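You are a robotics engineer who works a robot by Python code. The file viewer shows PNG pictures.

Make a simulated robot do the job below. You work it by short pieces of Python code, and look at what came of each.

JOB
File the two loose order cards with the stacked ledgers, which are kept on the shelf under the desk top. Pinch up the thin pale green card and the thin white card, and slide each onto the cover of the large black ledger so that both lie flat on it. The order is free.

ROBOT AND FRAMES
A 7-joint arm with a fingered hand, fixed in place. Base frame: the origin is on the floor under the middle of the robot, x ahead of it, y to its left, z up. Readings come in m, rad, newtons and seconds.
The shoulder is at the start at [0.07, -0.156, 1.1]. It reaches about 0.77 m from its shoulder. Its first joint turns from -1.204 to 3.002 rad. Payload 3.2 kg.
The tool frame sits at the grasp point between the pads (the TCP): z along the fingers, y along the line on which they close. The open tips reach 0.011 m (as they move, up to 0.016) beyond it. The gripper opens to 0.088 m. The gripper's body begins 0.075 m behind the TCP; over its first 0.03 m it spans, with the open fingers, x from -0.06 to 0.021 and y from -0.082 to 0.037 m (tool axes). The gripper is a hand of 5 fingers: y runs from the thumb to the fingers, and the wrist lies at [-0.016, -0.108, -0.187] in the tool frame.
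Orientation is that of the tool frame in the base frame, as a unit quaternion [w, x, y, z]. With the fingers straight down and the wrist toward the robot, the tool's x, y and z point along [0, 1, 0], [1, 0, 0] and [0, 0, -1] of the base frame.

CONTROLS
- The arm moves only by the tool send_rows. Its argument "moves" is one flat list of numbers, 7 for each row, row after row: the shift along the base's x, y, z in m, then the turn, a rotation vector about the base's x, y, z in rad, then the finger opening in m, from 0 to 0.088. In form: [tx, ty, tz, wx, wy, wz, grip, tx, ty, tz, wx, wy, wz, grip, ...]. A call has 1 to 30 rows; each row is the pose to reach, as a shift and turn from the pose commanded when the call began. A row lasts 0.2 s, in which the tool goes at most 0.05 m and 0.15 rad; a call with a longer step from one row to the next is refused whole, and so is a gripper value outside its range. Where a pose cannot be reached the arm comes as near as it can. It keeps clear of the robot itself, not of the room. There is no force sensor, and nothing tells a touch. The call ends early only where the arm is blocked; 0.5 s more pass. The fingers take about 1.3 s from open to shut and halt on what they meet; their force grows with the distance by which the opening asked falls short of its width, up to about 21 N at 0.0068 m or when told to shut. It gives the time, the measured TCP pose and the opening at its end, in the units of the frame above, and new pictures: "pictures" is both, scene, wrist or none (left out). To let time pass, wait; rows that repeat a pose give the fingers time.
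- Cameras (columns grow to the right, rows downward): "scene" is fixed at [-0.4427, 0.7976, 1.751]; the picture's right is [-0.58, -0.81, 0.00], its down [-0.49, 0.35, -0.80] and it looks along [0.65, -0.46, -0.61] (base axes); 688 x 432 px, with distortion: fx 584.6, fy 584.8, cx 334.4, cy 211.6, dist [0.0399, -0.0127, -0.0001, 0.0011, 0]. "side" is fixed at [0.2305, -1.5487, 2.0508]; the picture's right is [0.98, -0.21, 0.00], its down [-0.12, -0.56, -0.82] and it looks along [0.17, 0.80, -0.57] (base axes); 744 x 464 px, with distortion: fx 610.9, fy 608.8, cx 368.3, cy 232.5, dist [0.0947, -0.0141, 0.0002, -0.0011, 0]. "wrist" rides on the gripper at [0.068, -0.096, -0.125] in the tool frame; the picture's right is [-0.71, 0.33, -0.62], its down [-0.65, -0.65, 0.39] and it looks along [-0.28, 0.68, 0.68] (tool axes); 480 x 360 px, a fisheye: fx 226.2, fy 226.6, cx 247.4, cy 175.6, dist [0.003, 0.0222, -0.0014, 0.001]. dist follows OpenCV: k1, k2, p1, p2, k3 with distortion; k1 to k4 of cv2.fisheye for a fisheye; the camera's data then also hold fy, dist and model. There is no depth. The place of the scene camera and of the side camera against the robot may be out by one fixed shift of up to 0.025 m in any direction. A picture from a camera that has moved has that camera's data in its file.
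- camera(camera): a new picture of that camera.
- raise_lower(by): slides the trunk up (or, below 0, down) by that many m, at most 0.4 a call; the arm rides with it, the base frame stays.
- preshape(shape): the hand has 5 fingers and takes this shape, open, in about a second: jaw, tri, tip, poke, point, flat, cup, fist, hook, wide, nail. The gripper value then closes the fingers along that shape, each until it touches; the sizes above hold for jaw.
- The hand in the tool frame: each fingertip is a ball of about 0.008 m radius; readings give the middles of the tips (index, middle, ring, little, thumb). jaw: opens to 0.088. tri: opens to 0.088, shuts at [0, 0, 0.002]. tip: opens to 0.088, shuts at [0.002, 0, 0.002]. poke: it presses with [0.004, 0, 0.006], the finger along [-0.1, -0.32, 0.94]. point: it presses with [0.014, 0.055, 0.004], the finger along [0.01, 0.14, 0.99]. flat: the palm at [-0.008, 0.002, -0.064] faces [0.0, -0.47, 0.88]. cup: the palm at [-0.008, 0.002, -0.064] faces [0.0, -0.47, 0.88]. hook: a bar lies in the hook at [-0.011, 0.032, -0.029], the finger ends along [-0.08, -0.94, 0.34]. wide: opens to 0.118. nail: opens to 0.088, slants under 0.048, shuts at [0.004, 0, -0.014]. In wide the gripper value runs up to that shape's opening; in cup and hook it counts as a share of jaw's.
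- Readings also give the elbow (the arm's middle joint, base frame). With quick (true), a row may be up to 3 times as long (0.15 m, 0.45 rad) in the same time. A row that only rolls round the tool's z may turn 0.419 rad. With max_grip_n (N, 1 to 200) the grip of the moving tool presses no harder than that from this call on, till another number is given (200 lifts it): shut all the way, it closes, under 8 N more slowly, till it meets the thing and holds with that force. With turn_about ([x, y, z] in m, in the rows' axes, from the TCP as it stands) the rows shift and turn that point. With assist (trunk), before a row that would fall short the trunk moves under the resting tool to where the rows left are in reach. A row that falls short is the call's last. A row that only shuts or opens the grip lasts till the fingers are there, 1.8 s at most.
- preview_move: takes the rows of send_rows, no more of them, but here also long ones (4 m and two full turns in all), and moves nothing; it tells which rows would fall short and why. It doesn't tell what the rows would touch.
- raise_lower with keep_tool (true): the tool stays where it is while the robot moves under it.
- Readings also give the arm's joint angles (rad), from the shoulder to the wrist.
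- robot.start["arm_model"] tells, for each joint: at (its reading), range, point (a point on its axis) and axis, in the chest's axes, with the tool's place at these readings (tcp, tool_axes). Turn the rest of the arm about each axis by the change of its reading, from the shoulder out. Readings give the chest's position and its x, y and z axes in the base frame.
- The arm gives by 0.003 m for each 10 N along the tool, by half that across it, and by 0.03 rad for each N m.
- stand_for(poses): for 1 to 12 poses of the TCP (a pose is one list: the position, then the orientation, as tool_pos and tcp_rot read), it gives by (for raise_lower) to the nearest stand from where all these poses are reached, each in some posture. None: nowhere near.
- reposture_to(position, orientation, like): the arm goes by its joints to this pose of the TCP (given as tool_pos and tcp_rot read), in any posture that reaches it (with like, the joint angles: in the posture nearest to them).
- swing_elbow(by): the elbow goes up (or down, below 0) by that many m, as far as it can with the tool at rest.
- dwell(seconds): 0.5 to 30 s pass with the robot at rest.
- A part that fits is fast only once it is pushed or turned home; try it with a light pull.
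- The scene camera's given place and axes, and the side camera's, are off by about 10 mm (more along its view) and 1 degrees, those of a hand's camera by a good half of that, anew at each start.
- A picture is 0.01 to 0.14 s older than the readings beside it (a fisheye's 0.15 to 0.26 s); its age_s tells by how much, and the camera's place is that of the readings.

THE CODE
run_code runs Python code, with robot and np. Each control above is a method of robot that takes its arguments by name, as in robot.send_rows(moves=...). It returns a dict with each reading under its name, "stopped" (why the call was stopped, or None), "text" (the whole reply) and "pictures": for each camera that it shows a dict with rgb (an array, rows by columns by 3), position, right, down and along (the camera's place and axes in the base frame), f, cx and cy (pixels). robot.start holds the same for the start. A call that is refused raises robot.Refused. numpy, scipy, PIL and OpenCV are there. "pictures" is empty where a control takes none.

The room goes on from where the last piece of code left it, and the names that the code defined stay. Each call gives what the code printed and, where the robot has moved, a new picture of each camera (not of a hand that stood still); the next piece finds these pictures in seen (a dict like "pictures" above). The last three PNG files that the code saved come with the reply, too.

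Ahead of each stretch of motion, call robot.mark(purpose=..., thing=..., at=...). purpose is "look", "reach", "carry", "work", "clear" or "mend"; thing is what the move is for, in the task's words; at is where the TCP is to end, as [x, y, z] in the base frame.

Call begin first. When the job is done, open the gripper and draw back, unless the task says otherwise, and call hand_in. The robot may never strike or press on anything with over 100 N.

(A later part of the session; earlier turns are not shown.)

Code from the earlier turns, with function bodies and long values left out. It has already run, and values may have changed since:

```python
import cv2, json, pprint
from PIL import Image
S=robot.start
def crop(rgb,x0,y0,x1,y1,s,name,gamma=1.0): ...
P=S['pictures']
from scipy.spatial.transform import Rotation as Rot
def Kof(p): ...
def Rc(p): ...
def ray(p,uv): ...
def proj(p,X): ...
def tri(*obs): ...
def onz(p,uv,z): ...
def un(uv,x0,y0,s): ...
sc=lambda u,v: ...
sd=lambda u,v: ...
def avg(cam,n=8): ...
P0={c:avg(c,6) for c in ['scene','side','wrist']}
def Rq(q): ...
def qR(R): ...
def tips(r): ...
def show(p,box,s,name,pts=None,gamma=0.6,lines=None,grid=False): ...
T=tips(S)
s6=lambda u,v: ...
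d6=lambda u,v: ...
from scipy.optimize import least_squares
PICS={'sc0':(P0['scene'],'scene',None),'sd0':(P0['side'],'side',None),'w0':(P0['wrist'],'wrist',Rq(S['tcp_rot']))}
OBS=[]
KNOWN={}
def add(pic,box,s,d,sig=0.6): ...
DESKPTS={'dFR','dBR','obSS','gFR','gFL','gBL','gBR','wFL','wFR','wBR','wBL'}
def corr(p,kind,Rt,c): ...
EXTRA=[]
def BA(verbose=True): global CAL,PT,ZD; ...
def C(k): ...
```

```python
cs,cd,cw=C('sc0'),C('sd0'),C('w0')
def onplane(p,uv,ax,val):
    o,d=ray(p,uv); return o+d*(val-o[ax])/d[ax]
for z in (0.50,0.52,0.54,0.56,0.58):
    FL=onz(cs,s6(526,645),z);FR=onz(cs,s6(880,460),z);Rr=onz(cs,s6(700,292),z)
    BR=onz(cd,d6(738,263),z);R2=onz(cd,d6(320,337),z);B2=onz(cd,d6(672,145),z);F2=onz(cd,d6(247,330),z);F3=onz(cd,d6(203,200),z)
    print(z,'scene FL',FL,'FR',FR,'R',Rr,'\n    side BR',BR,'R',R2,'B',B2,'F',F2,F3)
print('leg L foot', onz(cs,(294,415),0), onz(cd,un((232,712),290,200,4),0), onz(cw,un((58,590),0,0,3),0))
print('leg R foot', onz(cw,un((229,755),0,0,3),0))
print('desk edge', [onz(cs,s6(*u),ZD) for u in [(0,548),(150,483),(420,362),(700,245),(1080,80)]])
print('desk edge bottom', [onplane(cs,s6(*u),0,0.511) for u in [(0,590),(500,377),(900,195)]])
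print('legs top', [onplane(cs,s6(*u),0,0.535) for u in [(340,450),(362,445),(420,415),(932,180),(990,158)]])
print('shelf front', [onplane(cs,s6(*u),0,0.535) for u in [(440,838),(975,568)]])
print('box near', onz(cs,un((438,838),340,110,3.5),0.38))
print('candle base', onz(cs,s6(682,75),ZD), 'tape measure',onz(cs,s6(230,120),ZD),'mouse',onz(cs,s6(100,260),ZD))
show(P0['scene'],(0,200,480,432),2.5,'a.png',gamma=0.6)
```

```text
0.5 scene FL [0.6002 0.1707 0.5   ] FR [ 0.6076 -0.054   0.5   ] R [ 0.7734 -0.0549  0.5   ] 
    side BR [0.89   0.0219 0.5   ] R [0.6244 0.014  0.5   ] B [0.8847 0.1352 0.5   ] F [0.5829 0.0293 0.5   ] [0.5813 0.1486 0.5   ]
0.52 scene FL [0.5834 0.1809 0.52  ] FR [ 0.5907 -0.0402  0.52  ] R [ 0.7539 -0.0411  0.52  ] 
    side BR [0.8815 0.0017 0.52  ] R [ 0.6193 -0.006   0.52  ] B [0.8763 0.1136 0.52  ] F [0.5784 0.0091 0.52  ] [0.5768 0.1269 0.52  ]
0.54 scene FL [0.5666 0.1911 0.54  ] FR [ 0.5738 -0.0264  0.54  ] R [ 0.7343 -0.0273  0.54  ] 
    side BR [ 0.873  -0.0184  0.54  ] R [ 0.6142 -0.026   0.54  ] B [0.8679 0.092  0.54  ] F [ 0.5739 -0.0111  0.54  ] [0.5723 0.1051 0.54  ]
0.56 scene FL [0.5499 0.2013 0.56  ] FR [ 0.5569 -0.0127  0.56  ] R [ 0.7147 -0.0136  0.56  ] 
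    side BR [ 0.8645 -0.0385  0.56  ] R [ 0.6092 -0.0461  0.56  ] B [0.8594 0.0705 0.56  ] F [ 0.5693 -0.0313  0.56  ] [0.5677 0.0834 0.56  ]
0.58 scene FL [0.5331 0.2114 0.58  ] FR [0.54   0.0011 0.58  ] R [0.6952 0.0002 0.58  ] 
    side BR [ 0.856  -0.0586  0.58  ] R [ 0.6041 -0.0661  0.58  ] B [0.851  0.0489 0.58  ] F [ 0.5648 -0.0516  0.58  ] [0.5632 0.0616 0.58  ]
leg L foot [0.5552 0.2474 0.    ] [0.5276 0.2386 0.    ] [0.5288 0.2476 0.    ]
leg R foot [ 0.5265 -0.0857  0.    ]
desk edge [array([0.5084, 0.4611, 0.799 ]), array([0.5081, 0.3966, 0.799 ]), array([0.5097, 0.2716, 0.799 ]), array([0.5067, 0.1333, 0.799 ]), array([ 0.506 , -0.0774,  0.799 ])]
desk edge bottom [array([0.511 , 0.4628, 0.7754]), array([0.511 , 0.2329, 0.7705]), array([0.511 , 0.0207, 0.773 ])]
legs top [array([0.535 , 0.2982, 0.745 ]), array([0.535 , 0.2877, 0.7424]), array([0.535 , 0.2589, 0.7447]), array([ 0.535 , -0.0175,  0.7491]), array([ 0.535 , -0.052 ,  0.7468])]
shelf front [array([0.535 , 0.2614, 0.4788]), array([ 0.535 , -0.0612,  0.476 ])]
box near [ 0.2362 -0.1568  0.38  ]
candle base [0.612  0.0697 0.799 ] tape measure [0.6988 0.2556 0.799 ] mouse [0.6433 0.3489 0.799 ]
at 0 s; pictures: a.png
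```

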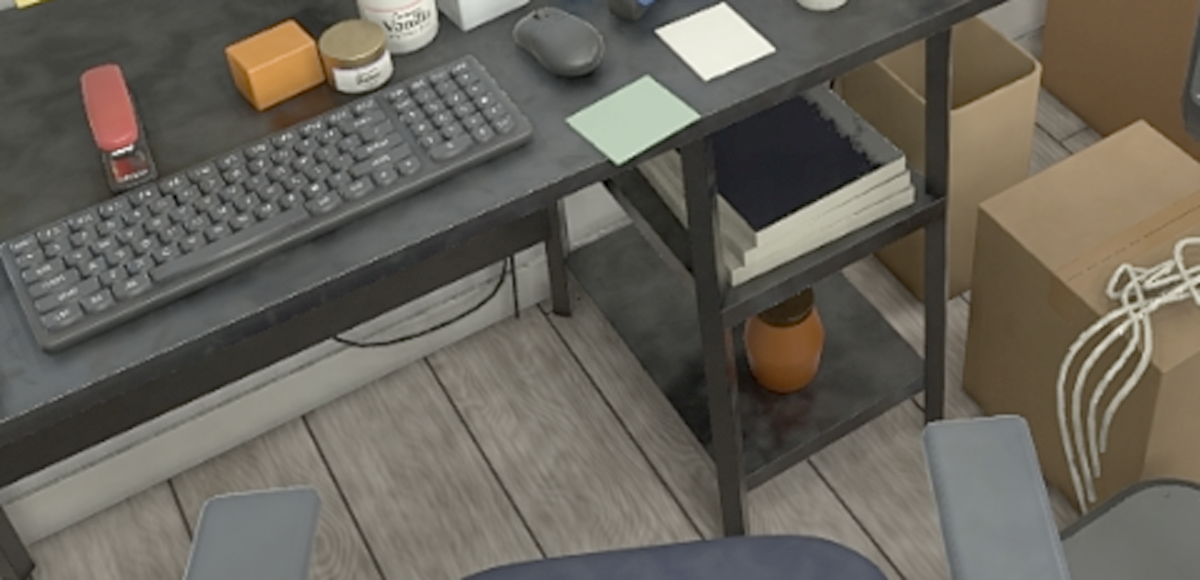

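```python
def Rtool(pitch,yaw=0,roll=0):
    # fingers on top, thumb below; pitch 0 = fingers point ahead, 90 = down
    R0=np.array([[0,0,1.],[1,0,0],[0,1,0]])
    return Rot.from_euler('z',yaw,degrees=True).as_matrix()@Rot.from_euler('y',pitch,degrees=True).as_matrix()@Rot.from_euler('x',roll,degrees=True).as_matrix()@R0
print(Rtool(90).round(2), qR(Rtool(90)))
MID=np.array([-0.0108,0.0519,0.0026])
def tcp_for(tip,R,off=MID): return np.array(tip)-R@off
key={'w drag':(tcp_for([0.594,0.209,0.83],Rtool(78)),Rtool(78)),
'w pinch':(np.array([0.49,0.209,0.80]),Rtool(0)),
'w back':(np.array([0.39,0.15,0.78]),Rtool(0)),
'w pre':(np.array([0.42,0.03,0.56]),Rtool(0)),
'w place':(np.array([0.548,0.03,0.548]),Rtool(0)),
'w slide':(tcp_for([0.62,0.03,0.555],Rtool(55)),Rtool(55)),
'g drag':(tcp_for([0.545,0.34,0.82],Rtool(35,20)),Rtool(35,20)),
'g pinch':(np.array([0.49,0.335,0.80]),Rtool(0,20)),
'g place':(np.array([0.548,0.14,0.548]),Rtool(0,12)),
'g slide':(tcp_for([0.62,0.14,0.555],Rtool(55,12)),Rtool(55,12))}
print(robot.stand_for(poses=[list(map(float,p))+qR(R) for p,R in key.values()])['text'])
AM=S['arm_model']; q0=np.array(AM['at']); AX=np.array(AM['axis']); AX/=np.linalg.norm(AX,axis=1)[:,None]; PP=np.array(AM['point']); RNG=np.array(AM['range'])
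Rt0=np.array(AM['tool_axes']).T
def fk(q,cz):
    R=np.eye(3);t=np.zeros(3);pts=[]
    for i in range(7):
        pts.append(R@PP[i]+t)
        Ri=Rot.from_rotvec(AX[i]*(q[i]-q0[i])).as_matrix()
        t=R@(PP[i]-Ri@PP[i])+t; R=R@Ri
    c=np.array([0.0009,-0.0025,cz])
    return R@np.array(AM['tcp'])+t+c,R@Rt0,np.array(pts)+c
def ik(p,R,cz,qi,w=0.002):
    def r(q):
        P_,R_,_=fk(q,cz); return np.r_[P_-p,0.2*Rot.from_matrix(R_@R.T).as_rotvec(),w*(q-qi)]
    s=least_squares(r,np.clip(qi,RNG[:,0]+.06,RNG[:,1]-.06),bounds=(RNG[:,0]+.05,RNG[:,1]-.05)); return s.x,np.linalg.norm(s.fun[:6])
for cz in (0.84,0.79):
    q=q0.copy(); print(cz)
    for k,(p,R) in key.items():
        q,e=ik(p,R,cz,q); pts=fk(q,cz)[2]; print(k,round(e,4),q.round(2),'elbow',pts[3].round(2),'wrist',pts[5].round(2))
for z in (0.6,0.65,0.7): print('armrest',z,onz(cs,(371,370),z),onz(cs,(410,367),z),onz(cs,(425,431),z))
print('seat',onz(cs,(300,415),0.47),onz(cd,(298,245),0.47))
```

```text
[[ 0.  1.  0.]
 [ 1.  0.  0.]
 [ 0.  0. -1.]] [7.850462293418875e-17, 0.7071067811865475, 0.7071067811865475, 7.850462293418875e-17]
by: None
0.84
w drag 0.0003 [ 2.42 -0.35  0.98  1.03 -1.24 -1.07  1.3 ] elbow [ 0.23 -0.05  1.  ] wrist [0.4  0.2  0.98]
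w pinch 0.0447 [ 2.19 -0.35  0.91  1.74 -2.81 -1.89  2.35] elbow [ 0.26 -0.05  0.96] wrist [0.29 0.17 0.74]
w back 0.0644 [ 2.51 -0.35  0.96  2.2  -2.57 -1.96  2.58] elbow [ 0.22 -0.05  1.01] wrist [0.21 0.1  0.75]
w pre 0.1098 [ 1.73 -0.35  0.34  1.85 -2.81 -1.96  2.91] elbow [ 0.3  -0.06  0.85] wrist [0.26 0.01 0.56]
w place 0.0199 [ 0.67 -0.35 -0.32  0.08 -2.81 -1.7   2.82] elbow [ 0.2  -0.08  0.64] wrist [0.38 0.02 0.42]
w slide 0.1265 [ 0.83 -0.35  0.01  0.08 -2.81 -0.93  2.71] elbow [ 0.22 -0.07  0.66] wrist [0.44 0.03 0.47]
g drag 0.307 [ 1.05 -0.35 -1.01  0.08 -2.81 -1.39  2.95] elbow [ 0.27 -0.09  0.71] wrist [0.52 0.01 0.57]
g pinch 0.2607 [ 1.08 -0.35 -1.06  0.08 -2.81 -1.63  2.95] elbow [ 0.28 -0.09  0.72] wrist [0.53 0.01 0.58]
g place 0.0507 [ 0.7  -0.35 -0.64  0.08 -2.81 -1.56  2.95] elbow [ 0.21 -0.09  0.64] wrist [0.39 0.02 0.43]
g slide 0.1305 [ 0.86 -0.35 -0.42  0.08 -2.81 -0.76  2.95] elbow [ 0.23 -0.08  0.67] wrist [0.45 0.02 0.48]
0.79
w drag 0.0005 [ 2.41 -0.35  1.07  0.88 -1.25 -1.19  1.17] elbow [ 0.23 -0.05  0.95] wrist [0.4  0.2  0.98]
w pinch 0.0261 [ 2.27 -0.35  0.94  1.72 -2.81 -1.88  2.31] elbow [ 0.25 -0.05  0.92] wrist [0.29 0.17 0.72]
w back 0.0431 [ 2.66 -0.35  1.04  2.21 -2.46 -1.96  2.59] elbow [ 0.19 -0.05  0.98] wrist [0.2  0.11 0.72]
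w pre 0.1036 [ 1.96 -0.35  0.39  2.05 -2.81 -1.96  2.91] elbow [ 0.29 -0.06  0.85] wrist [ 0.26 -0.    0.56]
w place 0.045 [ 1.58 -0.35  0.21  1.39 -2.81 -1.96  2.93] elbow [ 0.3  -0.07  0.76] wrist [0.36 0.02 0.48]
w slide 0.0 [ 2.03 -0.13  0.49  1.75 -2.67 -1.11  2.64] elbow [ 0.3  -0.11  0.88] wrist [0.38 0.02 0.62]
g drag 0.0018 [ 1.95 -0.35  1.3   1.3  -2.81 -1.21  1.87] elbow [ 0.28 -0.05  0.87] wrist [0.32 0.25 0.8 ]
g pinch 0.077 [ 2.35 -0.35  1.07  1.6  -2.81 -1.39  2.32] elbow [ 0.24 -0.05  0.94] wrist [0.29 0.21 0.78]
g place 0.1045 [ 1.79 -0.35  0.53  1.58 -2.81 -1.78  2.75] elbow [ 0.3  -0.06  0.82] wrist [0.33 0.09 0.56]
g slide 0.0 [ 1.94 -0.22  0.59  1.55 -2.74 -1.    2.51] elbow [ 0.3  -0.09  0.85] wrist [0.39 0.08 0.62]
armrest 0.6 [0.2084 0.2258 0.6   ] [0.1623 0.144  0.6   ] [0.0178 0.2278 0.6   ]
armrest 0.65 [0.1798 0.251  0.65  ] [0.1357 0.1728 0.65  ] [-0.0025  0.253   0.65  ]
armrest 0.7 [0.1513 0.2763 0.7   ] [0.1092 0.2017 0.7   ] [-0.0227  0.2782  0.7   ]
seat [0.2773 0.3854 0.47  ] [0.3891 0.609  0.47  ]
at 0 s; pictures: scene, wrist, side
```

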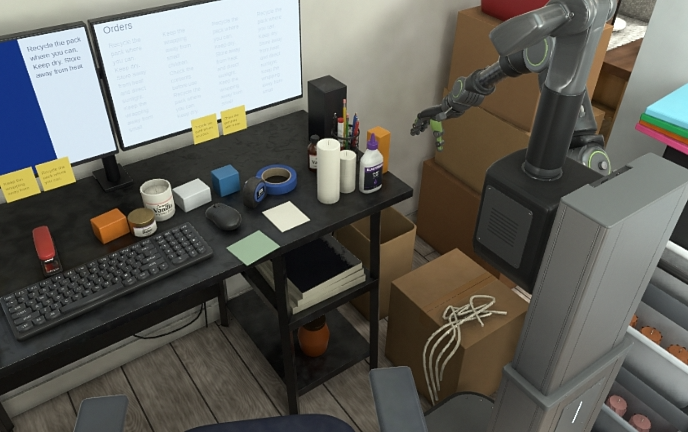

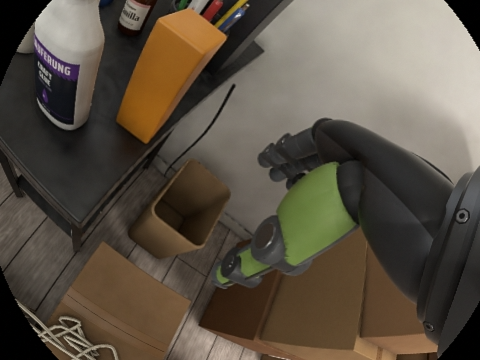

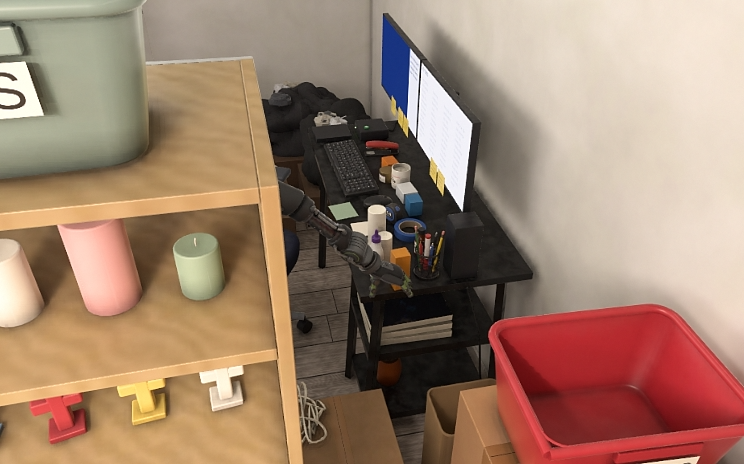

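```python
import time
def rodr(a,t):
    K=np.array([[0,-a[2],a[1]],[a[2],0,-a[0]],[-a[1],a[0],0]]); return np.eye(3)+np.sin(t)*K+(1-np.cos(t))*K@K
def fkj(q,cz):
    R=np.eye(3);t=np.zeros(3);pts=[];ax=[]
    for i in range(7):
        pts.append(R@PP[i]+t); ax.append(R@AX[i])
        Ri=rodr(AX[i],q[i]-q0[i]); t=R@(PP[i]-Ri@PP[i])+t; R=R@Ri
    c=np.array([0.0009,-0.0025,cz]); return R@np.array(AM['tcp'])+t+c,R@Rt0,np.array(pts)+c,np.array(ax)
def ik2(p,R,cz,qi,m=0.06,it=80):
    q=np.clip(qi,RNG[:,0]+m,RNG[:,1]-m)
    for k in range(it):
        P_,R_,pts,ax=fkj(q,cz); e=np.r_[p-P_,0.25*cv2.Rodrigues(R@R_.T)[0].ravel()]
        if np.linalg.norm(e)<2e-4: break
        J=np.r_[np.cross(ax,P_-pts).T,0.25*ax.T]; free=np.ones(7)
        for _ in range(3):
            Jf=J*free; dq=Jf.T@np.linalg.solve(Jf@Jf.T+4e-4*np.eye(6),e)
            bad=((q<=RNG[:,0]+m+1e-9)&(dq<0))|((q>=RNG[:,1]-m-1e-9)&(dq>0))
            if not bad.any(): break
            free[bad]=0
        dq*=min(1,0.4/np.abs(dq).max()); q=np.clip(q+dq,RNG[:,0]+m,RNG[:,1]-m)
    return q,np.linalg.norm(e)
rng=np.random.default_rng(0)
def best(p,R,cz,n=8):
    out=None
    for i in range(n):
        q,e=ik2(np.array(p),R,cz,rng.uniform(RNG[:,0],RNG[:,1]),m=0.1,it=40)
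        if e<1e-3:
            mg=np.minimum(q-RNG[:,0],RNG[:,1]-q).min()
            if out is None or mg>out[0]: out=(mg,q)
    return out
t=time.time()
for name,p in {'g pinch':[0.49,0.335,0.80],'w pinch':[0.49,0.209,0.80],'place L':[0.548,0.14,0.548],'place R':[0.548,0.03,0.548]}.items():
    for roll in (0,180):
        for cz in (0.6,0.7,0.8,0.9,1.0):
            print(name,roll,cz,''.join(('%3d '%y if best(p,Rtool(0,y,roll),cz,5) else '  . ') for y in (-15,0,15,30,45,60)))
print(time.time()-t)
```

```text
g pinch 0 0.6   .   .   .  30  45  60 
code8:22: RuntimeWarning: divide by zero encountered in scalar divide
  dq*=min(1,0.4/np.abs(dq).max()); q=np.clip(q+dq,RNG[:,0]+m,RNG[:,1]-m)
g pinch 0 0.7   .   .   .  30  45  60 
g pinch 0 0.8   .   .   .  30  45  60 
g pinch 0 0.9   .   .   .  30  45  60 
g pinch 0 1.0   .   .   .   .   .   . 
g pinch 180 0.6   .   .   .   .   .   . 
g pinch 180 0.7   .   .   .   .  45  60 
g pinch 180 0.8   .   .   .   .  45  60 
g pinch 180 0.9   .   .   .   .  45  60 
g pinch 180 1.0   .   .   .   .  45  60 
w pinch 0 0.6 -15   0  15  30  45   . 
w pinch 0 0.7 -15   0  15  30  45  60 
w pinch 0 0.8 -15   .  15  30  45  60 
w pinch 0 0.9   .   0  15  30  45  60 
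w pinch 0 1.0   .   .  15  30  45  60 
w pinch 180 0.6   .   .  15  30  45  60 
w pinch 180 0.7   .   0  15  30  45  60 
w pinch 180 0.8   .   0  15  30  45  60 
w pinch 180 0.9   .   0  15   .  45  60 
w pinch 180 1.0   .   0  15  30  45  60 
place L 0 0.6 -15   0  15   .  45   . 
place L 0 0.7 -15   0  15  30  45  60 
place L 0 0.8   .   0  15   .  45  60 
place L 0 0.9   .   .   .   .   .   . 
place L 0 1.0   .   .   .   .   .   . 
place L 180 0.6 -15   0  15  30  45  60 
place L 180 0.7 -15   0   .  30  45  60 
place L 180 0.8 -15   0  15  30  45  60 
place L 180 0.9   .   0  15   .  45  60 
place L 180 1.0   .   .  15  30  45  60 
place R 0 0.6   .   0  15  30  45  60 
place R 0 0.7   .   .  15  30  45   . 
place R 0 0.8 -15   0  15  30  45  60 
place R 0 0.9   .   .   .   .   .   . 
place R 0 1.0   .   .   .   .   .   . 
place R 180 0.6 -15   0  15  30  45  60 
place R 180 0.7   .   0  15  30  45  60 
place R 180 0.8   .   0  15   .  45  60 
place R 180 0.9 -15   0  15  30  45  60 
place R 180 1.0 -15   0  15  30  45  60 
32.16907024383545
at 0 s; pictures: none, as the robot has not moved
```

```python
CMD=[np.array(S['tool_pos']),Rtool(90)]
def rows_of(poses,base=None):
    p0,R0=base or CMD; out=[]
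    for p,R,g in poses: out+=list(map(float,np.array(p)-p0))+list(map(float,Rot.from_matrix(R@R0.T).as_rotvec()))+[float(g)]
    return out
def whole(wy=15,gy=32,pp=0,dp=78):
    L=[]
    a=lambda p,R,g=0.088:L.append((np.array(p,float),R,g))
    a(S['tool_pos'],Rtool(90)); a([0.44,-0.2,0.89],Rtool(88)); a([0.44,0.1,0.87],Rtool(dp,wy))
    a(tcp_for([0.594,0.209,0.83],Rtool(dp,wy)),Rtool(dp,wy)); a(tcp_for([0.518,0.209,0.808],Rtool(dp,wy)),Rtool(dp,wy))
    a([0.49,0.205,0.80],Rtool(pp,wy)); a([0.40,0.18,0.81],Rtool(pp,wy)); a([0.41,0.04,0.58],Rtool(pp,wy)); a([0.548,0.04,0.548],Rtool(pp,wy))
    a(tcp_for([0.62,0.04,0.555],Rtool(55,wy)),Rtool(55,wy)); a([0.44,0.06,0.58],Rtool(55,wy))
    a([0.43,0.27,0.81],Rtool(35,gy)); a(tcp_for([0.545,0.34,0.81],Rtool(35,gy)),Rtool(35,gy)); a([0.49,0.335,0.80],Rtool(pp,gy)); a([0.41,0.28,0.81],Rtool(pp,gy))
    a([0.41,0.13,0.58],Rtool(pp,gy-7)); a([0.548,0.14,0.548],Rtool(pp,gy-7)); a(tcp_for([0.62,0.14,0.555],Rtool(55,gy-7)),Rtool(55,gy-7)); a([0.44,0.1,0.58],Rtool(55,gy-7))
    return L
for dz in (0.30,):
    L=[(p+[0,0,dz],R,g) for p,R,g in whole()]
    r=robot.preview_move(moves=rows_of(L)); print(dz,r['text']); print(r.keys())
```

```text
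0.3 would fall short: row 6, 7, 8, 9, 10, 11, 13, 14, 15, 16, 17, 18, 19 (row 6: the arm would meet the robot's body; short by 0.007 m and 0.401 rad; another posture of the arm reaches the last pose; with assist the robot looks for a place from which the rows are in reach)
fingertips at the last pose, as now bent (base frame): [[0.472, 0.126, 0.912], [0.484, 0.11, 0.91], [0.489, 0.093, 0.913], [0.483, 0.07, 0.926], [0.402, 0.083, 0.851]]
dict_keys(['stopped', 'text', 'would fall short', 'fingertips at the last pose, as now bent (base frame)', 'pictures'])
at 0 s; pictures: scene, wrist, side
```

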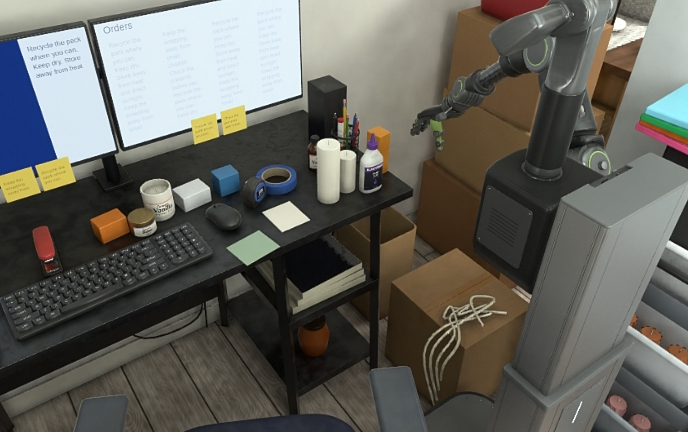

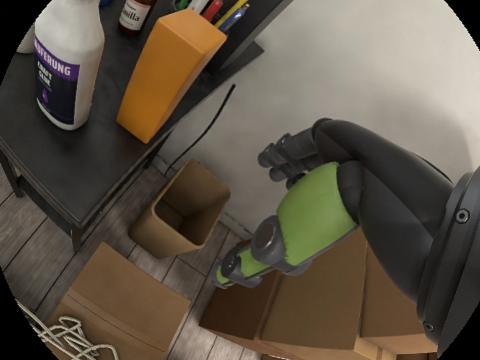

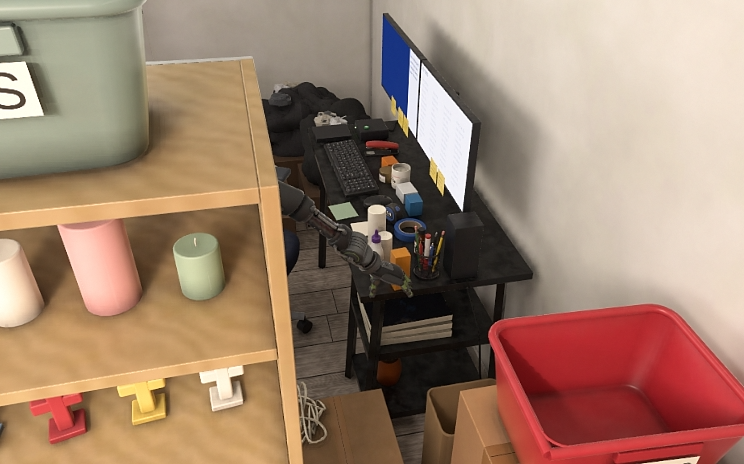

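```python
def pv(L,dz=0,base=None):
    r=robot.preview_move(moves=rows_of([(np.array(p)+[0,0,dz],R,g) for p,R,g in L],base)); return str(r.get('would fall short',r['text']))
t=time.time()
for dz in (0.2,0.3,0.4):
    for wy in (15,30,45):
        for pp in (0,15):
            print(dz,wy,pp,pv(whole(wy,45,pp)[:11],dz)[:150])
print(time.time()-t)
```

```text
0.2 15 0 row 6, 7, 8, 9, 10, 11 (row 6: the arm would meet the robot's body; short by 0.007 m and 0.419 rad; another posture of the arm reaches the last pose; 
0.2 15 15 row 6, 7, 8, 9, 10, 11 (row 6: the arm would meet the robot's body; short by 0.003 m and 0.14 rad; another posture of the arm reaches the last pose; w
0.2 30 0 row 6, 7, 8, 9, 10, 11 (row 6: the arm would meet the robot's body; short by 0.012 m and 0.698 rad; another posture of the arm reaches the last pose; 
0.2 30 15 row 6, 7, 8, 9, 10, 11 (row 6: the arm would meet the robot's body; short by 0.009 m and 0.436 rad; another posture of the arm reaches the last pose; 
0.2 45 0 row 6, 7, 8, 9, 10 (row 6: joint 5 at its end (1 is at the shoulder); short by 0.019 m and 0.89 rad; another posture of the arm reaches the last pose;
0.2 45 15 row 6, 7, 8, 9 (row 6: joint 5 at its end (1 is at the shoulder); short by 0.016 m and 0.611 rad; another posture of the arm reaches the last pose; wi
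0.3 15 0 row 6, 7, 8, 9, 10, 11 (row 6: the arm would meet the robot's body; short by 0.007 m and 0.401 rad; another posture of the arm reaches the last pose; 
0.3 15 15 row 6, 8, 9, 10, 11 (row 6: the arm would meet the robot's body; short by 0.002 m and 0.105 rad; another posture of the arm reaches the last pose; wit
0.3 30 0 row 6, 7, 8, 9, 10, 11 (row 6: the arm would meet the robot's body; short by 0.008 m and 0.401 rad; another posture of the arm reaches the last pose; 
0.3 30 15 row 6, 7, 8, 9, 10, 11 (row 6: the arm would meet the robot's body; short by 0.004 m and 0.175 rad; another posture of the arm reaches the last pose; 
0.3 45 0 row 6, 7, 8, 9 (row 6: joint 5 at its end (1 is at the shoulder); short by 0.016 m and 0.716 rad; another posture of the arm reaches the last pose; wi
0.3 45 15 row 6, 7, 8, 9 (row 6: joint 5 at its end (1 is at the shoulder); short by 0.012 m and 0.436 rad; another posture of the arm reaches the last pose; wi
0.4 15 0 row 1, 8, 9, 10 (row 1: the arm is stretched; short by 0.007 m and 0.0 rad; another posture of the arm reaches the last pose; with assist the robot lo
0.4 15 15 row 1, 8, 9, 10 (row 1: the arm is stretched; short by 0.007 m and 0.0 rad; another posture of the arm reaches the last pose; with assist the robot lo
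0.4 30 0 row 1, 6, 8, 9, 10, 11 (row 1: the arm is stretched; short by 0.007 m and 0.0 rad; another posture of the arm reaches the last pose; with assist the r
0.4 30 15 row 1, 7, 8, 9, 10, 11 (row 1: the arm is stretched; short by 0.007 m and 0.0 rad; another posture of the arm reaches the last pose; with assist the r
0.4 45 0 row 1, 6, 7, 8, 9 (row 1: the arm is stretched; short by 0.007 m and 0.0 rad; another posture of the arm reaches the last pose; with assist the robot 
0.4 45 15 row 1, 6, 7, 8, 9 (row 1: the arm is stretched; short by 0.007 m and 0.0 rad; another posture of the arm reaches the last pose; with assist the robot 
21.99050807952881
at 0 s; pictures: scene, wrist, side
```

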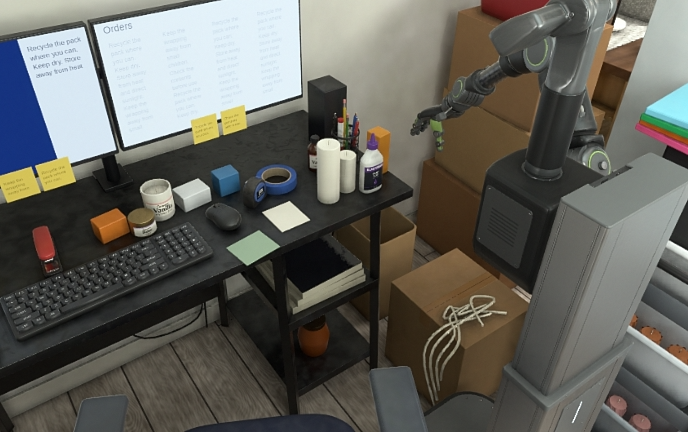

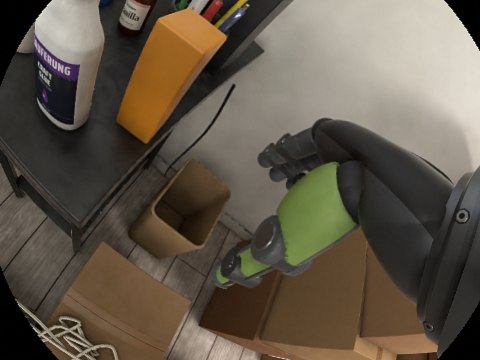

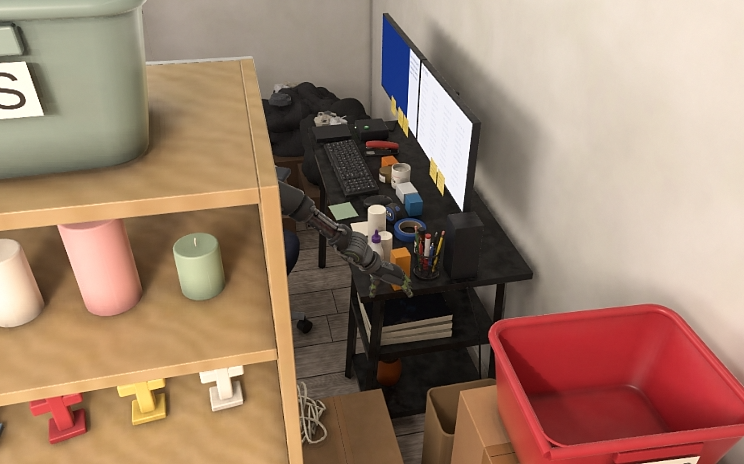

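```python
def whole(wy=15,gy=32,pp=0,dp=78):
    L=[]
    a=lambda p,R,g=0.088:L.append((np.array(p,float),R,g))
    a(S['tool_pos'],Rtool(90)); a([0.47,-0.22,0.86],Rtool(55)); a([0.45,0.1,0.85],Rtool(55,wy))
    a(tcp_for([0.594,0.209,0.83],Rtool(dp,wy)),Rtool(dp,wy)); a(tcp_for([0.518,0.209,0.808],Rtool(dp,wy)),Rtool(dp,wy))
    a([0.49,0.205,0.80],Rtool(pp,wy)); a([0.42,0.18,0.81],Rtool(pp,wy)); a([0.42,0.04,0.58],Rtool(pp,wy)); a([0.548,0.04,0.548],Rtool(pp,wy))
    a(tcp_for([0.62,0.04,0.555],Rtool(55,wy)),Rtool(55,wy)); a([0.44,0.06,0.58],Rtool(55,wy))
    a([0.43,0.27,0.81],Rtool(35,gy)); a(tcp_for([0.545,0.34,0.81],Rtool(35,gy)),Rtool(35,gy)); a([0.49,0.335,0.80],Rtool(pp,gy)); a([0.42,0.28,0.81],Rtool(pp,gy))
    a([0.42,0.13,0.58],Rtool(pp,gy-7)); a([0.548,0.14,0.548],Rtool(pp,gy-7)); a(tcp_for([0.62,0.14,0.555],Rtool(55,gy-7)),Rtool(55,gy-7)); a([0.44,0.1,0.58],Rtool(55,gy-7))
    return L
t=time.time()
for dz in (0.3,0.36):
    for wy in (15,30):
        for pp in (0,15):
            print(dz,wy,pp,pv(whole(wy,40,pp),dz)[:170])
print(time.time()-t)
```

```text
0.3 15 0 row 6, 7, 8, 9, 10, 11, 13, 14, 15, 16, 17, 18, 19 (row 6: the arm would meet the robot's body; short by 0.004 m and 0.244 rad; another posture of the arm reaches the las
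0.3 15 15 row 8, 9, 10, 11, 13, 14, 15, 16, 17, 18, 19 (row 8: the arm would meet the robot's body; short by 0.161 m and 0.0 rad; another posture of the arm reaches the last pose; 
0.3 30 0 row 6, 7, 8, 9, 10, 11, 12, 13, 14, 15, 16, 17, 18, 19 (row 6: the arm would meet the robot's body; short by 0.008 m and 0.401 rad; another posture of the arm reaches the
0.3 30 15 row 6, 7, 8, 9, 10, 11, 12, 13, 14, 15, 16, 17, 18, 19 (row 6: the arm would meet the robot's body; short by 0.005 m and 0.175 rad; another posture of the arm reaches the
0.36 15 0 row 6, 7, 8, 9, 10, 11, 14, 15, 16, 17, 18, 19 (row 6: the arm would meet the robot's body; short by 0.001 m and 0.087 rad; another posture of the arm reaches the last po
0.36 15 15 row 8, 9, 10, 14, 15, 16, 17, 18, 19 (row 8: the arm would meet the robot's body; short by 0.098 m and 0.0 rad; another posture of the arm reaches the last pose; with ass
0.36 30 0 row 6, 7, 8, 9, 10, 11, 12, 14, 15, 16, 17, 18, 19 (row 6: the arm would meet the robot's body; short by 0.005 m and 0.244 rad; another posture of the arm reaches the las
0.36 30 15 row 7, 8, 9, 10, 11, 12, 14, 15, 16, 17, 18, 19 (row 7: the arm would meet the robot's body; short by 0.013 m and 0.0 rad; another posture of the arm reaches the last pos
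14.993350505828857
at 0 s; pictures: scene, wrist, side
```

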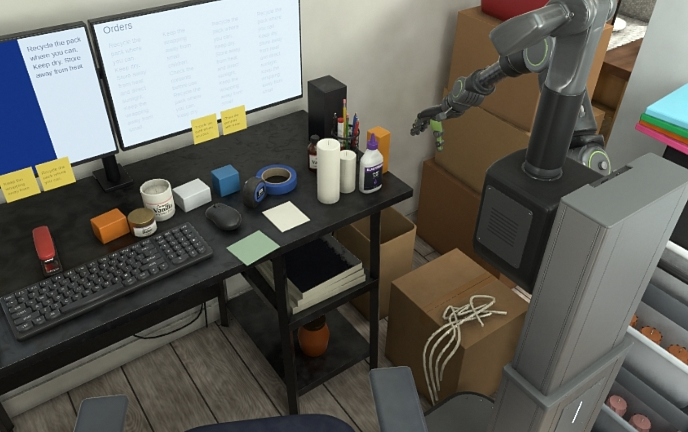

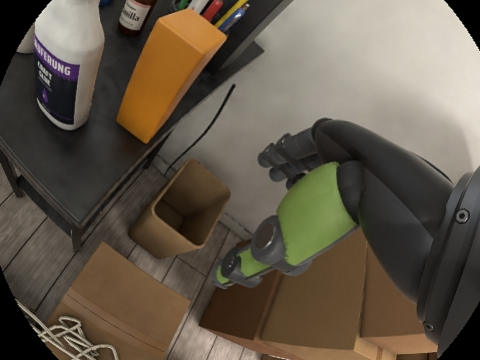

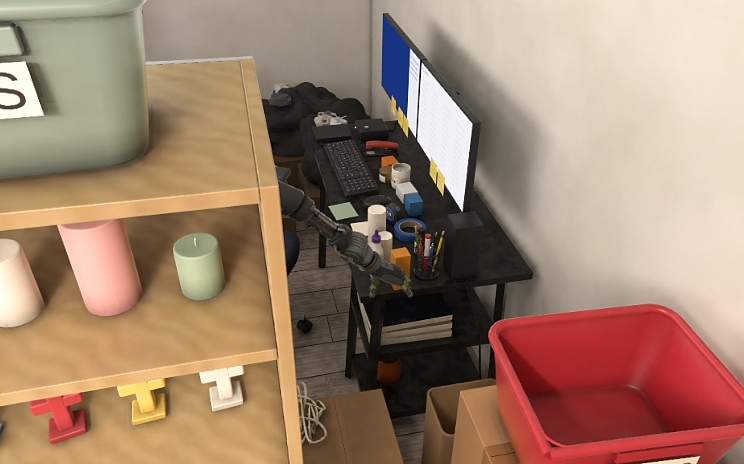

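```python
def family(p,R,cz,n=40,m=0.04):
    sols=[]
    for i in range(n):
        with np.errstate(all='ignore'): q,e=ik2(np.array(p,float),R,cz,rng.uniform(RNG[:,0],RNG[:,1]),m=m,it=40)
        if e<1e-3: sols.append(q)
    return sols
def lowbend(p,R,cz,qi,m=0.12):
    # posture near qi with small wrist bend
    def r(q):
        P_,R_,_,_=fkj(q,cz); return np.r_[P_-p,0.25*cv2.Rodrigues(R@R_.T)[0].ravel(),0.001*q[5],0.0002*(q-qi)]
    s=least_squares(r,np.clip(qi,RNG[:,0]+m+.01,RNG[:,1]-m-.01),bounds=(RNG[:,0]+m,RNG[:,1]-m)); return s.x,np.linalg.norm(s.fun[:6])
names=['start','p1','p2','w drag0','w drag1','w pinch','w back','w pre','w place','w slide','w out','g pre','g drag','g pinch','g back','g pre2','g place','g slide','g out']
L=whole(15,35,5)
for cz in (0.76,):
    for i in (5,8,9,13,16):
        p,R,g=L[i]; print(names[i],cz)
        ss=family(p,R,cz); ss.sort(key=lambda q:fkj(q,cz)[2][3][2])
        for q in ss[::max(1,len(ss)//7)]: print('   ',q.round(2),fkj(q,cz)[2][3].round(2))
```

```text
w pinch 0.76
    [ 0.2  -0.36  2.31  1.84  1.53 -0.47  1.18] [ 0.13 -0.05  0.54]
    [ 0.35 -0.24  2.24  1.84 -1.47  0.63 -1.95] [ 0.17 -0.08  0.54]
    [ 0.93  0.08  1.88  1.84  2.08 -1.15  1.4 ] [ 0.27 -0.15  0.62]
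    [ 1.34  0.14  1.58  1.84  2.36 -1.43  1.61] [ 0.31 -0.16  0.7 ]
    [ 1.51  0.14  1.46  1.84  2.48 -1.52  1.72] [ 0.32 -0.16  0.74]
    [ 2.09 -0.06  1.06  1.84 -0.13  1.72 -0.95] [ 0.29 -0.12  0.87]
    [ 2.51 -0.36  0.83  1.84 -2.8  -1.67  2.62] [ 0.22 -0.05  0.93]
w place 0.76
    [ 0.25  0.36  2.26  1.51  1.01 -0.88  2.45] [ 0.15 -0.23  0.53]
    [ 0.28  0.38  2.22  1.51 -2.09  0.9  -0.71] [ 0.15 -0.23  0.54]
    [ 0.33  0.42  2.15  1.51 -2.    0.95 -0.74] [ 0.16 -0.24  0.54]
    [ 0.74  0.54  1.61  1.51  1.58 -1.26  2.33] [ 0.22 -0.26  0.59]
    [ 0.92  0.52  1.37  1.51 -1.4   1.39 -0.8 ] [ 0.25 -0.26  0.62]
    [ 0.98  0.51  1.3   1.51 -1.35  1.43 -0.79] [ 0.26 -0.25  0.63]
    [ 1.21  0.42  0.99  1.51 -1.11  1.61 -0.73] [ 0.29 -0.24  0.66]
    [ 1.24  0.4   0.95  1.51 -1.07  1.64 -0.71] [ 0.29 -0.23  0.67]
    [ 1.25  0.39  0.94  1.51  2.08 -1.64  2.43] [ 0.29 -0.23  0.67]
    [ 1.36  0.3   0.77  1.51 -0.91  1.74 -0.65] [ 0.3  -0.21  0.69]
    [ 1.44  0.2   0.64  1.51 -0.76  1.82 -0.57] [ 0.31 -0.19  0.71]
w slide 0.76
    [ 0.33  0.32  2.49  1.88 -0.19  0.82 -2.48] [ 0.17 -0.22  0.54]
    [ 0.38  0.38  2.42  1.88 -0.19  0.83 -2.39] [ 0.18 -0.23  0.55]
    [ 0.4   0.4   2.4   1.88 -0.19  0.84 -2.37] [ 0.18 -0.24  0.55]
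    [ 0.48  0.48  2.3   1.88 -0.18  0.85 -2.24] [ 0.19 -0.25  0.57]
    [ 0.65  0.59  2.11  1.88 -0.17  0.88 -2.05] [ 0.22 -0.27  0.59]
    [ 0.66  0.59  2.11  1.88 -0.17  0.88 -2.04] [ 0.22 -0.27  0.6 ]
    [ 0.87  0.67  1.88  1.88 -0.14  0.91 -1.84] [ 0.24 -0.29  0.63]
    [ 2.15  0.04  0.44  1.88  0.1   0.94 -0.43] [ 0.29 -0.15  0.88]
    [ 2.29 -0.36  0.22  1.88  0.16  0.89  0.01] [ 0.26 -0.06  0.89]
    [ 2.29 -0.36  0.22  1.88  0.16  0.89  0.01] [ 0.26 -0.06  0.89]
    [ 2.28 -0.34  0.22  1.88  0.15  0.9  -0.01] [ 0.26 -0.07  0.89]
g pinch 0.76
    [ 0.68 -0.36  2.15  1.41  1.68 -0.51  1.6 ] [ 0.22 -0.05  0.6 ]
    [ 0.68 -0.36  2.15  1.41  1.68 -0.51  1.6 ] [ 0.22 -0.05  0.6 ]
    [ 0.91 -0.24  1.97  1.41  1.91 -0.72  1.68] [ 0.26 -0.07  0.63]
    [ 1.51 -0.16  1.46  1.41  2.41 -1.13  2.03] [ 0.31 -0.09  0.74]
    [ 1.55 -0.16  1.43  1.41 -0.7   1.15 -1.09] [ 0.31 -0.09  0.75]
    [ 1.59 -0.17  1.4   1.41 -0.67  1.17 -1.06] [ 0.31 -0.09  0.76]
    [ 1.6  -0.17  1.39  1.41 -0.66  1.18 -1.06] [ 0.31 -0.09  0.76]
    [ 1.67 -0.18  1.32  1.41 -0.59  1.21 -1.  ] [ 0.31 -0.08  0.78]
    [ 1.81 -0.23  1.21  1.41  2.68 -1.27  2.25] [ 0.3  -0.08  0.81]
    [ 1.96 -0.29  1.09  1.41  2.82 -1.32  2.37] [ 0.29 -0.06  0.84]
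    [ 2.09 -0.36  0.99  1.41 -0.19  1.35 -0.65] [ 0.27 -0.05  0.86]
    [ 2.09 -0.36  0.99  1.41 -0.19  1.35 -0.65] [ 0.27 -0.05  0.86]
g place 0.76
    [ 0.19 -0.02  2.51  1.29  0.27 -0.69  2.94] [ 0.14 -0.14  0.52]
    [ 0.75  0.3   1.64  1.28 -1.72  1.09 -0.65] [ 0.24 -0.2   0.58]
    [ 1.08  0.24  1.17  1.28 -1.3   1.36 -0.63] [ 0.28 -0.19  0.64]
    [ 1.25  0.15  0.92  1.28 -1.07  1.51 -0.57] [ 0.3  -0.17  0.67]
    [ 1.39  0.01  0.68  1.29  2.32 -1.64  2.66] [ 0.31 -0.14  0.69]
    [ 1.52 -0.21  0.39  1.28 -0.46  1.77 -0.31] [ 0.31 -0.09  0.72]
    [ 1.57 -0.36  0.22  1.28 -0.23  1.81 -0.18] [ 0.3  -0.06  0.73]
at 0 s; pictures: none, as the robot has not moved
```

```python
show(P0['side'],(255,130,375,350),4.5,'a.png',gamma=0.55)
show(P0['scene'],(360,130,688,432),3.2,'b.png',gamma=0.6)
print('far armrest',tri((cs,(127,395)),(cd,(289,178))))
for uv in [(474,250),(487,168),(531,293),(489,187),(531,213),(519,268),(479,238)]: print(uv,onplane(cs,uv,1,0.09))
for cz in (0.78,0.85):
  for dp in (70,80):
    R=Rtool(dp,15); p=tcp_for([0.594,0.209,0.82],R); print(cz,dp)
    ss=[q for q in family(p,R,cz) if q[5]>0]; ss.sort(key=lambda q:fkj(q,cz)[2][3][2])
    for q in ss[::max(1,len(ss)//5)]: print('   ',q.round(2),fkj(q,cz)[2][3].round(2))
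```

```text
far armrest (array([0.3783, 0.7323, 0.7299]), [0.0087, 0.0087])
(474, 250) [0.0891 0.09   0.9974]
(487, 168) [0.0972 0.09   1.1823]
(531, 293) [-0.0489  0.09    0.9963]
(489, 187) [0.0849 0.09   1.1489]
(531, 213) [-0.0078  0.09    1.15  ]
(519, 268) [-0.0134  0.09    1.0294]
(479, 238) [0.0834 0.09   1.0317]
0.78 70
    [ 2.06  0.03  1.55  1.33  1.16  1.21 -1.96] [ 0.29 -0.14  0.9 ]
    [ 2.1   0.03  1.51  1.33  1.2   1.19 -1.95] [ 0.29 -0.14  0.9 ]
    [ 2.68 -0.22  0.84  1.33  2.02  0.67 -1.97] [ 0.19 -0.08  0.98]
    [ 2.81 -0.36  0.66  1.33  2.39  0.54 -2.14] [ 0.16 -0.05  0.99]
    [ 2.81 -0.36  0.66  1.33  2.39  0.54 -2.14] [ 0.16 -0.05  0.99]
    [ 2.81 -0.36  0.66  1.33  2.39  0.54 -2.14] [ 0.16 -0.05  0.99]
0.78 80
    [ 1.6  -0.27  2.31  1.07  0.55  1.64 -2.42] [ 0.3  -0.07  0.81]
    [ 1.72 -0.18  2.12  1.07  0.78  1.57 -2.32] [ 0.31 -0.09  0.83]
    [ 1.91 -0.1   1.83  1.07  1.11  1.43 -2.22] [ 0.3  -0.1   0.87]
    [ 2.01 -0.08  1.69  1.07  1.26  1.35 -2.19] [ 0.29 -0.11  0.89]
    [ 2.26 -0.1   1.34  1.07  1.66  1.15 -2.17] [ 0.26 -0.11  0.93]
    [ 2.61 -0.29  0.8   1.07  2.4   0.85 -2.34] [ 0.2  -0.07  0.97]
    [ 2.68 -0.36  0.67  1.07  2.62  0.8  -2.43] [ 0.19 -0.05  0.97]
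0.85 70
    [ 1.   -0.36  2.45  1.45 -0.09  1.56 -2.58] [ 0.27 -0.05  0.75]
    [ 1.51  0.    1.92  1.46  0.58  1.44 -2.08] [ 0.32 -0.13  0.85]
    [ 1.61  0.03  1.82  1.46  0.68  1.39 -2.01] [ 0.32 -0.14  0.87]
    [ 2.7  -0.35  0.71  1.46  1.93  0.48 -1.72] [ 0.19 -0.05  1.05]
    [ 2.71 -0.36  0.69  1.46  1.96  0.47 -1.73] [ 0.18 -0.05  1.05]
0.85 80
    [ 1.22 -0.36  2.46  1.26  0.14  1.67 -2.54] [ 0.29 -0.05  0.79]
    [ 1.23 -0.35  2.45  1.26  0.16  1.67 -2.53] [ 0.29 -0.05  0.79]
    [ 1.38 -0.2   2.24  1.26  0.45  1.61 -2.36] [ 0.31 -0.08  0.82]
    [ 2.11 -0.03  1.36  1.26  1.42  1.11 -2.  ] [ 0.29 -0.12  0.97]
    [ 2.45 -0.19  0.94  1.26  1.95  0.8  -2.04] [ 0.24 -0.09  1.03]
    [ 2.61 -0.33  0.72  1.26  2.33  0.66 -2.18] [ 0.2  -0.06  1.04]
    [ 2.64 -0.36  0.68  1.26  2.43  0.63 -2.23] [ 0.2  -0.05  1.04]
at 0 s; pictures: a.png, b.png
```

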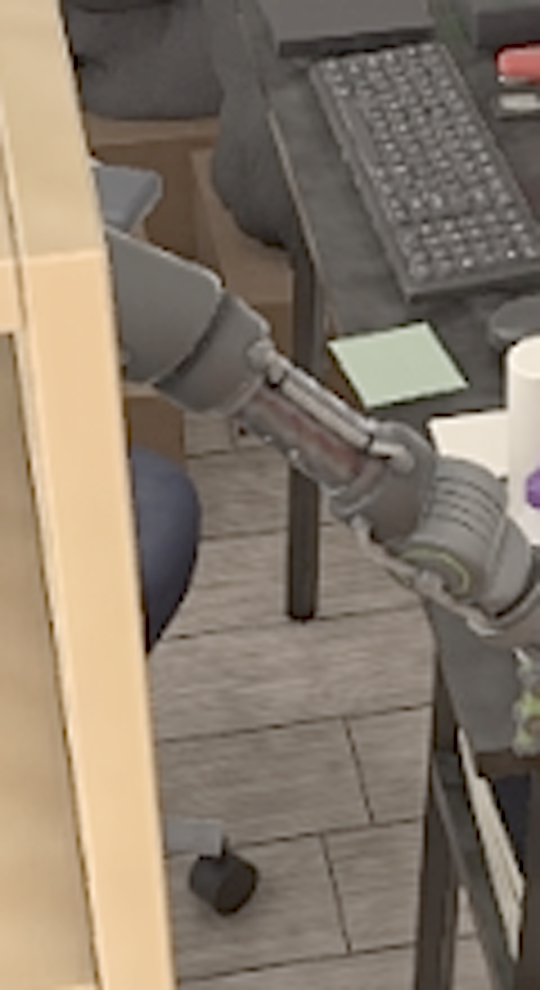

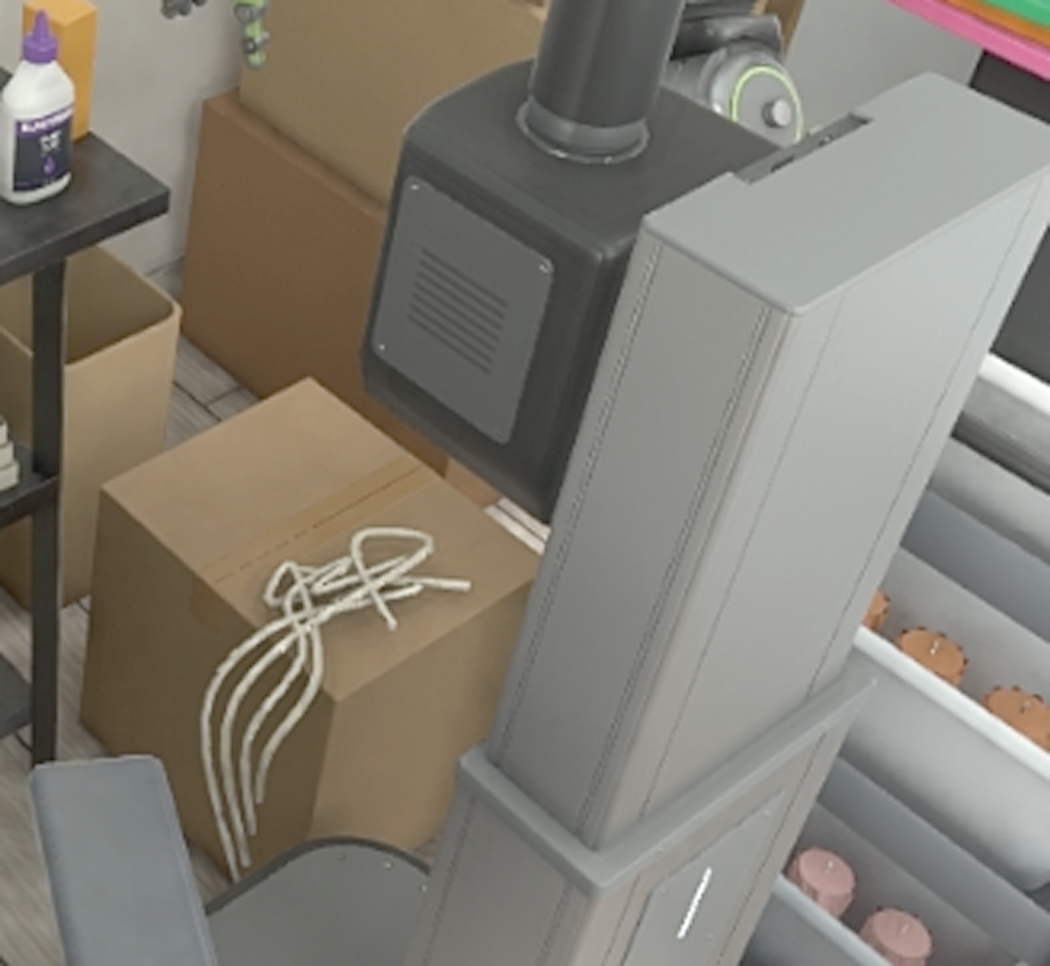

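```python
from scipy.interpolate import PchipInterpolator, CubicSpline
# waypoint: (x,y,z,pitch,yaw,grip[,roll])
CUR=np.array([*S['tool_pos'],90,0,0.088,0])
def W7(w): w=list(map(float,w)); return np.array(w+[0.]*(7-len(w)))
def pose(w): return (np.array(w[:3]),Rtool(w[3],w[4],w[6]),float(np.clip(w[5],0,0.088)))
def path(ws,vmax=0.04,wmax=0.12,ease=True,start=None,nmin=1):
    W=np.array([CUR if start is None else W7(start)]+[W7(w) for w in ws])
    d=np.maximum(np.linalg.norm(np.diff(W[:,:3],axis=0),axis=1)/vmax,np.radians(np.linalg.norm(np.diff(W[:,[3,4,6]],axis=0),axis=1))/wmax)+1e-3
    s=np.r_[0,np.cumsum(d)]; f=PchipInterpolator(s,W)
    u=np.linspace(0,s[-1],400); Q=f(u)
    dd=np.maximum(np.linalg.norm(np.diff(Q[:,:3],axis=0),axis=1)/vmax,np.radians(np.linalg.norm(np.diff(Q[:,[3,4,6]],axis=0),axis=1))/wmax)+1e-9
    a=np.r_[0,np.cumsum(dd)]; n=max(nmin,int(np.ceil(a[-1]+(1.5 if ease else 0))))
    v=np.ones(n)
    if ease and n>=4: v[0]=0.55; v[-1]=0.3; v[-2]=0.7
    t=np.cumsum(v)/v.sum()*a[-1]
    return [f(x) for x in np.interp(t,a,u)]
LOG=[]
def go(Q,pictures=None,**kw):
    global CUR,R_
    base=pose(CUR)[:2]
    args=dict(moves=rows_of([pose(w) for w in Q],base),**kw)
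    if pictures: args['pictures']=pictures
    r=robot.send_rows(**args); CUR=np.array(Q[-1]); R_=r; LOG.append((CUR.copy(),r))
    e=np.array(r['tool_pos'])-CUR[:3]; er=Rot.from_matrix(Rq(r['tcp_rot'])@pose(CUR)[1].T).as_rotvec()
    print('stopped',r['stopped'],'t',r['clock'],'pos',r['tool_pos'],'err',e,'roterr',er,'w',r['gripper_width'],'\n q',r['joint angles'],'elbow',r['elbow'],'chest',r['chest position'])
    if 'short' in r['text']: print(r['text'])
    return r
def pvw(Q,dz=0): return pv([pose(w) for w in Q],dz,pose(CUR)[:2])
def sim(Q,q,cz,every=1):
    for i,w in enumerate(Q):
        p,R,g=pose(w)
        with np.errstate(all='ignore'): q,e=ik2(p,R,cz,q)
        if i%every==0 or i==len(Q)-1: print(i,np.round(w[:5],3),round(e,4),q.round(2))
    return q
def wt(tip,pitch,yaw,g=0.088,off=MID): return [*tcp_for(tip,Rtool(pitch,yaw),off),pitch,yaw,g]
Q1=path([(0.485,-0.195,0.885,80,0,.088),(0.45,-0.07,0.88,76,5,.088),(0.455,0.12,0.875,78,12,.088)])
Q2=path([(0.49,0.18,0.86,80,15,.088),wt([0.594,0.209,0.83],80,15)],start=Q1[-1])
q=sim(Q1+Q2,q0.copy(),1.098)
print(pvw(Q1+Q2))
# which wrist branch: continue by tipping the hand up
print(pvw(Q1+Q2+[W7([0.49,0.2,0.83,45,15,.088]),W7([0.49,0.2,1.0,45,45,.088]),W7([0.49,0.2,1.1,15,45,.088])]))
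```

```text
0 [ 0.556 -0.24   0.889 87.858  0.   ] 0.0 [ 2.56  0.32 -0.11  1.82  0.24 -0.05 -0.58]
1 [ 0.522 -0.226  0.887 84.131  0.   ] 0.0001 [ 2.68  0.4  -0.11  2.04  0.21  0.14 -0.62]
2 [ 0.492 -0.204  0.886 80.839  0.   ] 0.0 [ 2.76  0.44 -0.11  2.23  0.19  0.32 -0.63]
3 [ 0.473 -0.173  0.884 78.662  0.445] 0.0001 [ 2.77  0.42 -0.04  2.35  0.21  0.46 -0.6 ]
4 [ 0.461 -0.138  0.882 77.23   1.886] 0.0001 [ 2.74  0.38  0.05  2.42  0.26  0.57 -0.58]
5 [ 0.453 -0.102  0.881 76.307  3.605] 0.0001 [ 2.7   0.31  0.17  2.45  0.33  0.65 -0.56]
6 [ 0.45  -0.065  0.88  76.     5.19 ] 0.0001 [ 2.66  0.23  0.3   2.43  0.43  0.69 -0.55]
7 [ 0.45  -0.028  0.879 76.023  6.601] 0.0001 [ 2.62  0.13  0.41  2.39  0.54  0.71 -0.56]
8 [ 0.45   0.009  0.878 76.149  7.989] 0.0001 [ 2.59  0.04  0.51  2.32  0.65  0.71 -0.57]
9 [ 0.451  0.046  0.877 76.467  9.352] 0.0001 [ 2.56 -0.06  0.59  2.24  0.76  0.7  -0.61]
10 [ 0.453  0.083  0.876 77.058 10.69 ] 0.0001 [ 2.55 -0.15  0.66  2.14  0.88  0.67 -0.66]
11 [ 0.454  0.109  0.875 77.676 11.61 ] 0.0001 [ 2.54 -0.22  0.69  2.06  0.97  0.64 -0.72]
12 [ 0.455  0.12   0.875 78.    12.   ] 0.0 [ 2.53 -0.24  0.7   2.02  1.02  0.62 -0.75]
13 [ 0.461  0.136  0.874 78.636 12.954] 0.0001 [ 2.51 -0.28  0.71  1.94  1.07  0.59 -0.81]
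14 [ 0.475  0.163  0.867 79.646 14.468] 0.0 [ 2.44 -0.34  0.7   1.8   1.18  0.55 -0.94]
15 [ 0.495  0.184  0.857 80.    15.   ] 0.0 [ 2.29 -0.34  0.71  1.63  1.22  0.59 -1.1 ]
16 [ 0.518  0.198  0.842 80.    15.   ] 0.0 [ 2.13 -0.34  0.71  1.46  1.23  0.62 -1.23]
17 [ 0.534  0.204  0.829 80.    15.   ] 0.0001 [ 2.02 -0.34  0.71  1.34  1.22  0.63 -1.3 ]
18 [ 0.541  0.206  0.824 80.    15.   ] 0.0001 [ 1.98 -0.34  0.71  1.29  1.21  0.63 -1.34]
every row is in reach
fingertips at the last pose, as now bent (base frame): [[0.586, 0.228, 0.836], [0.593, 0.211, 0.832], [0.596, 0.193, 0.836], [0.594, 0.173, 0.854], [0.492, 0.194, 0.815]]
every row is in reach
fingertips at the last pose, as now bent (base frame): [[0.492, 0.216, 1.151], [0.508, 0.205, 1.152], [0.518, 0.19, 1.152], [0.517, 0.163, 1.153], [0.481, 0.193, 1.052]]
at 0 s; pictures: scene, wrist, side
```

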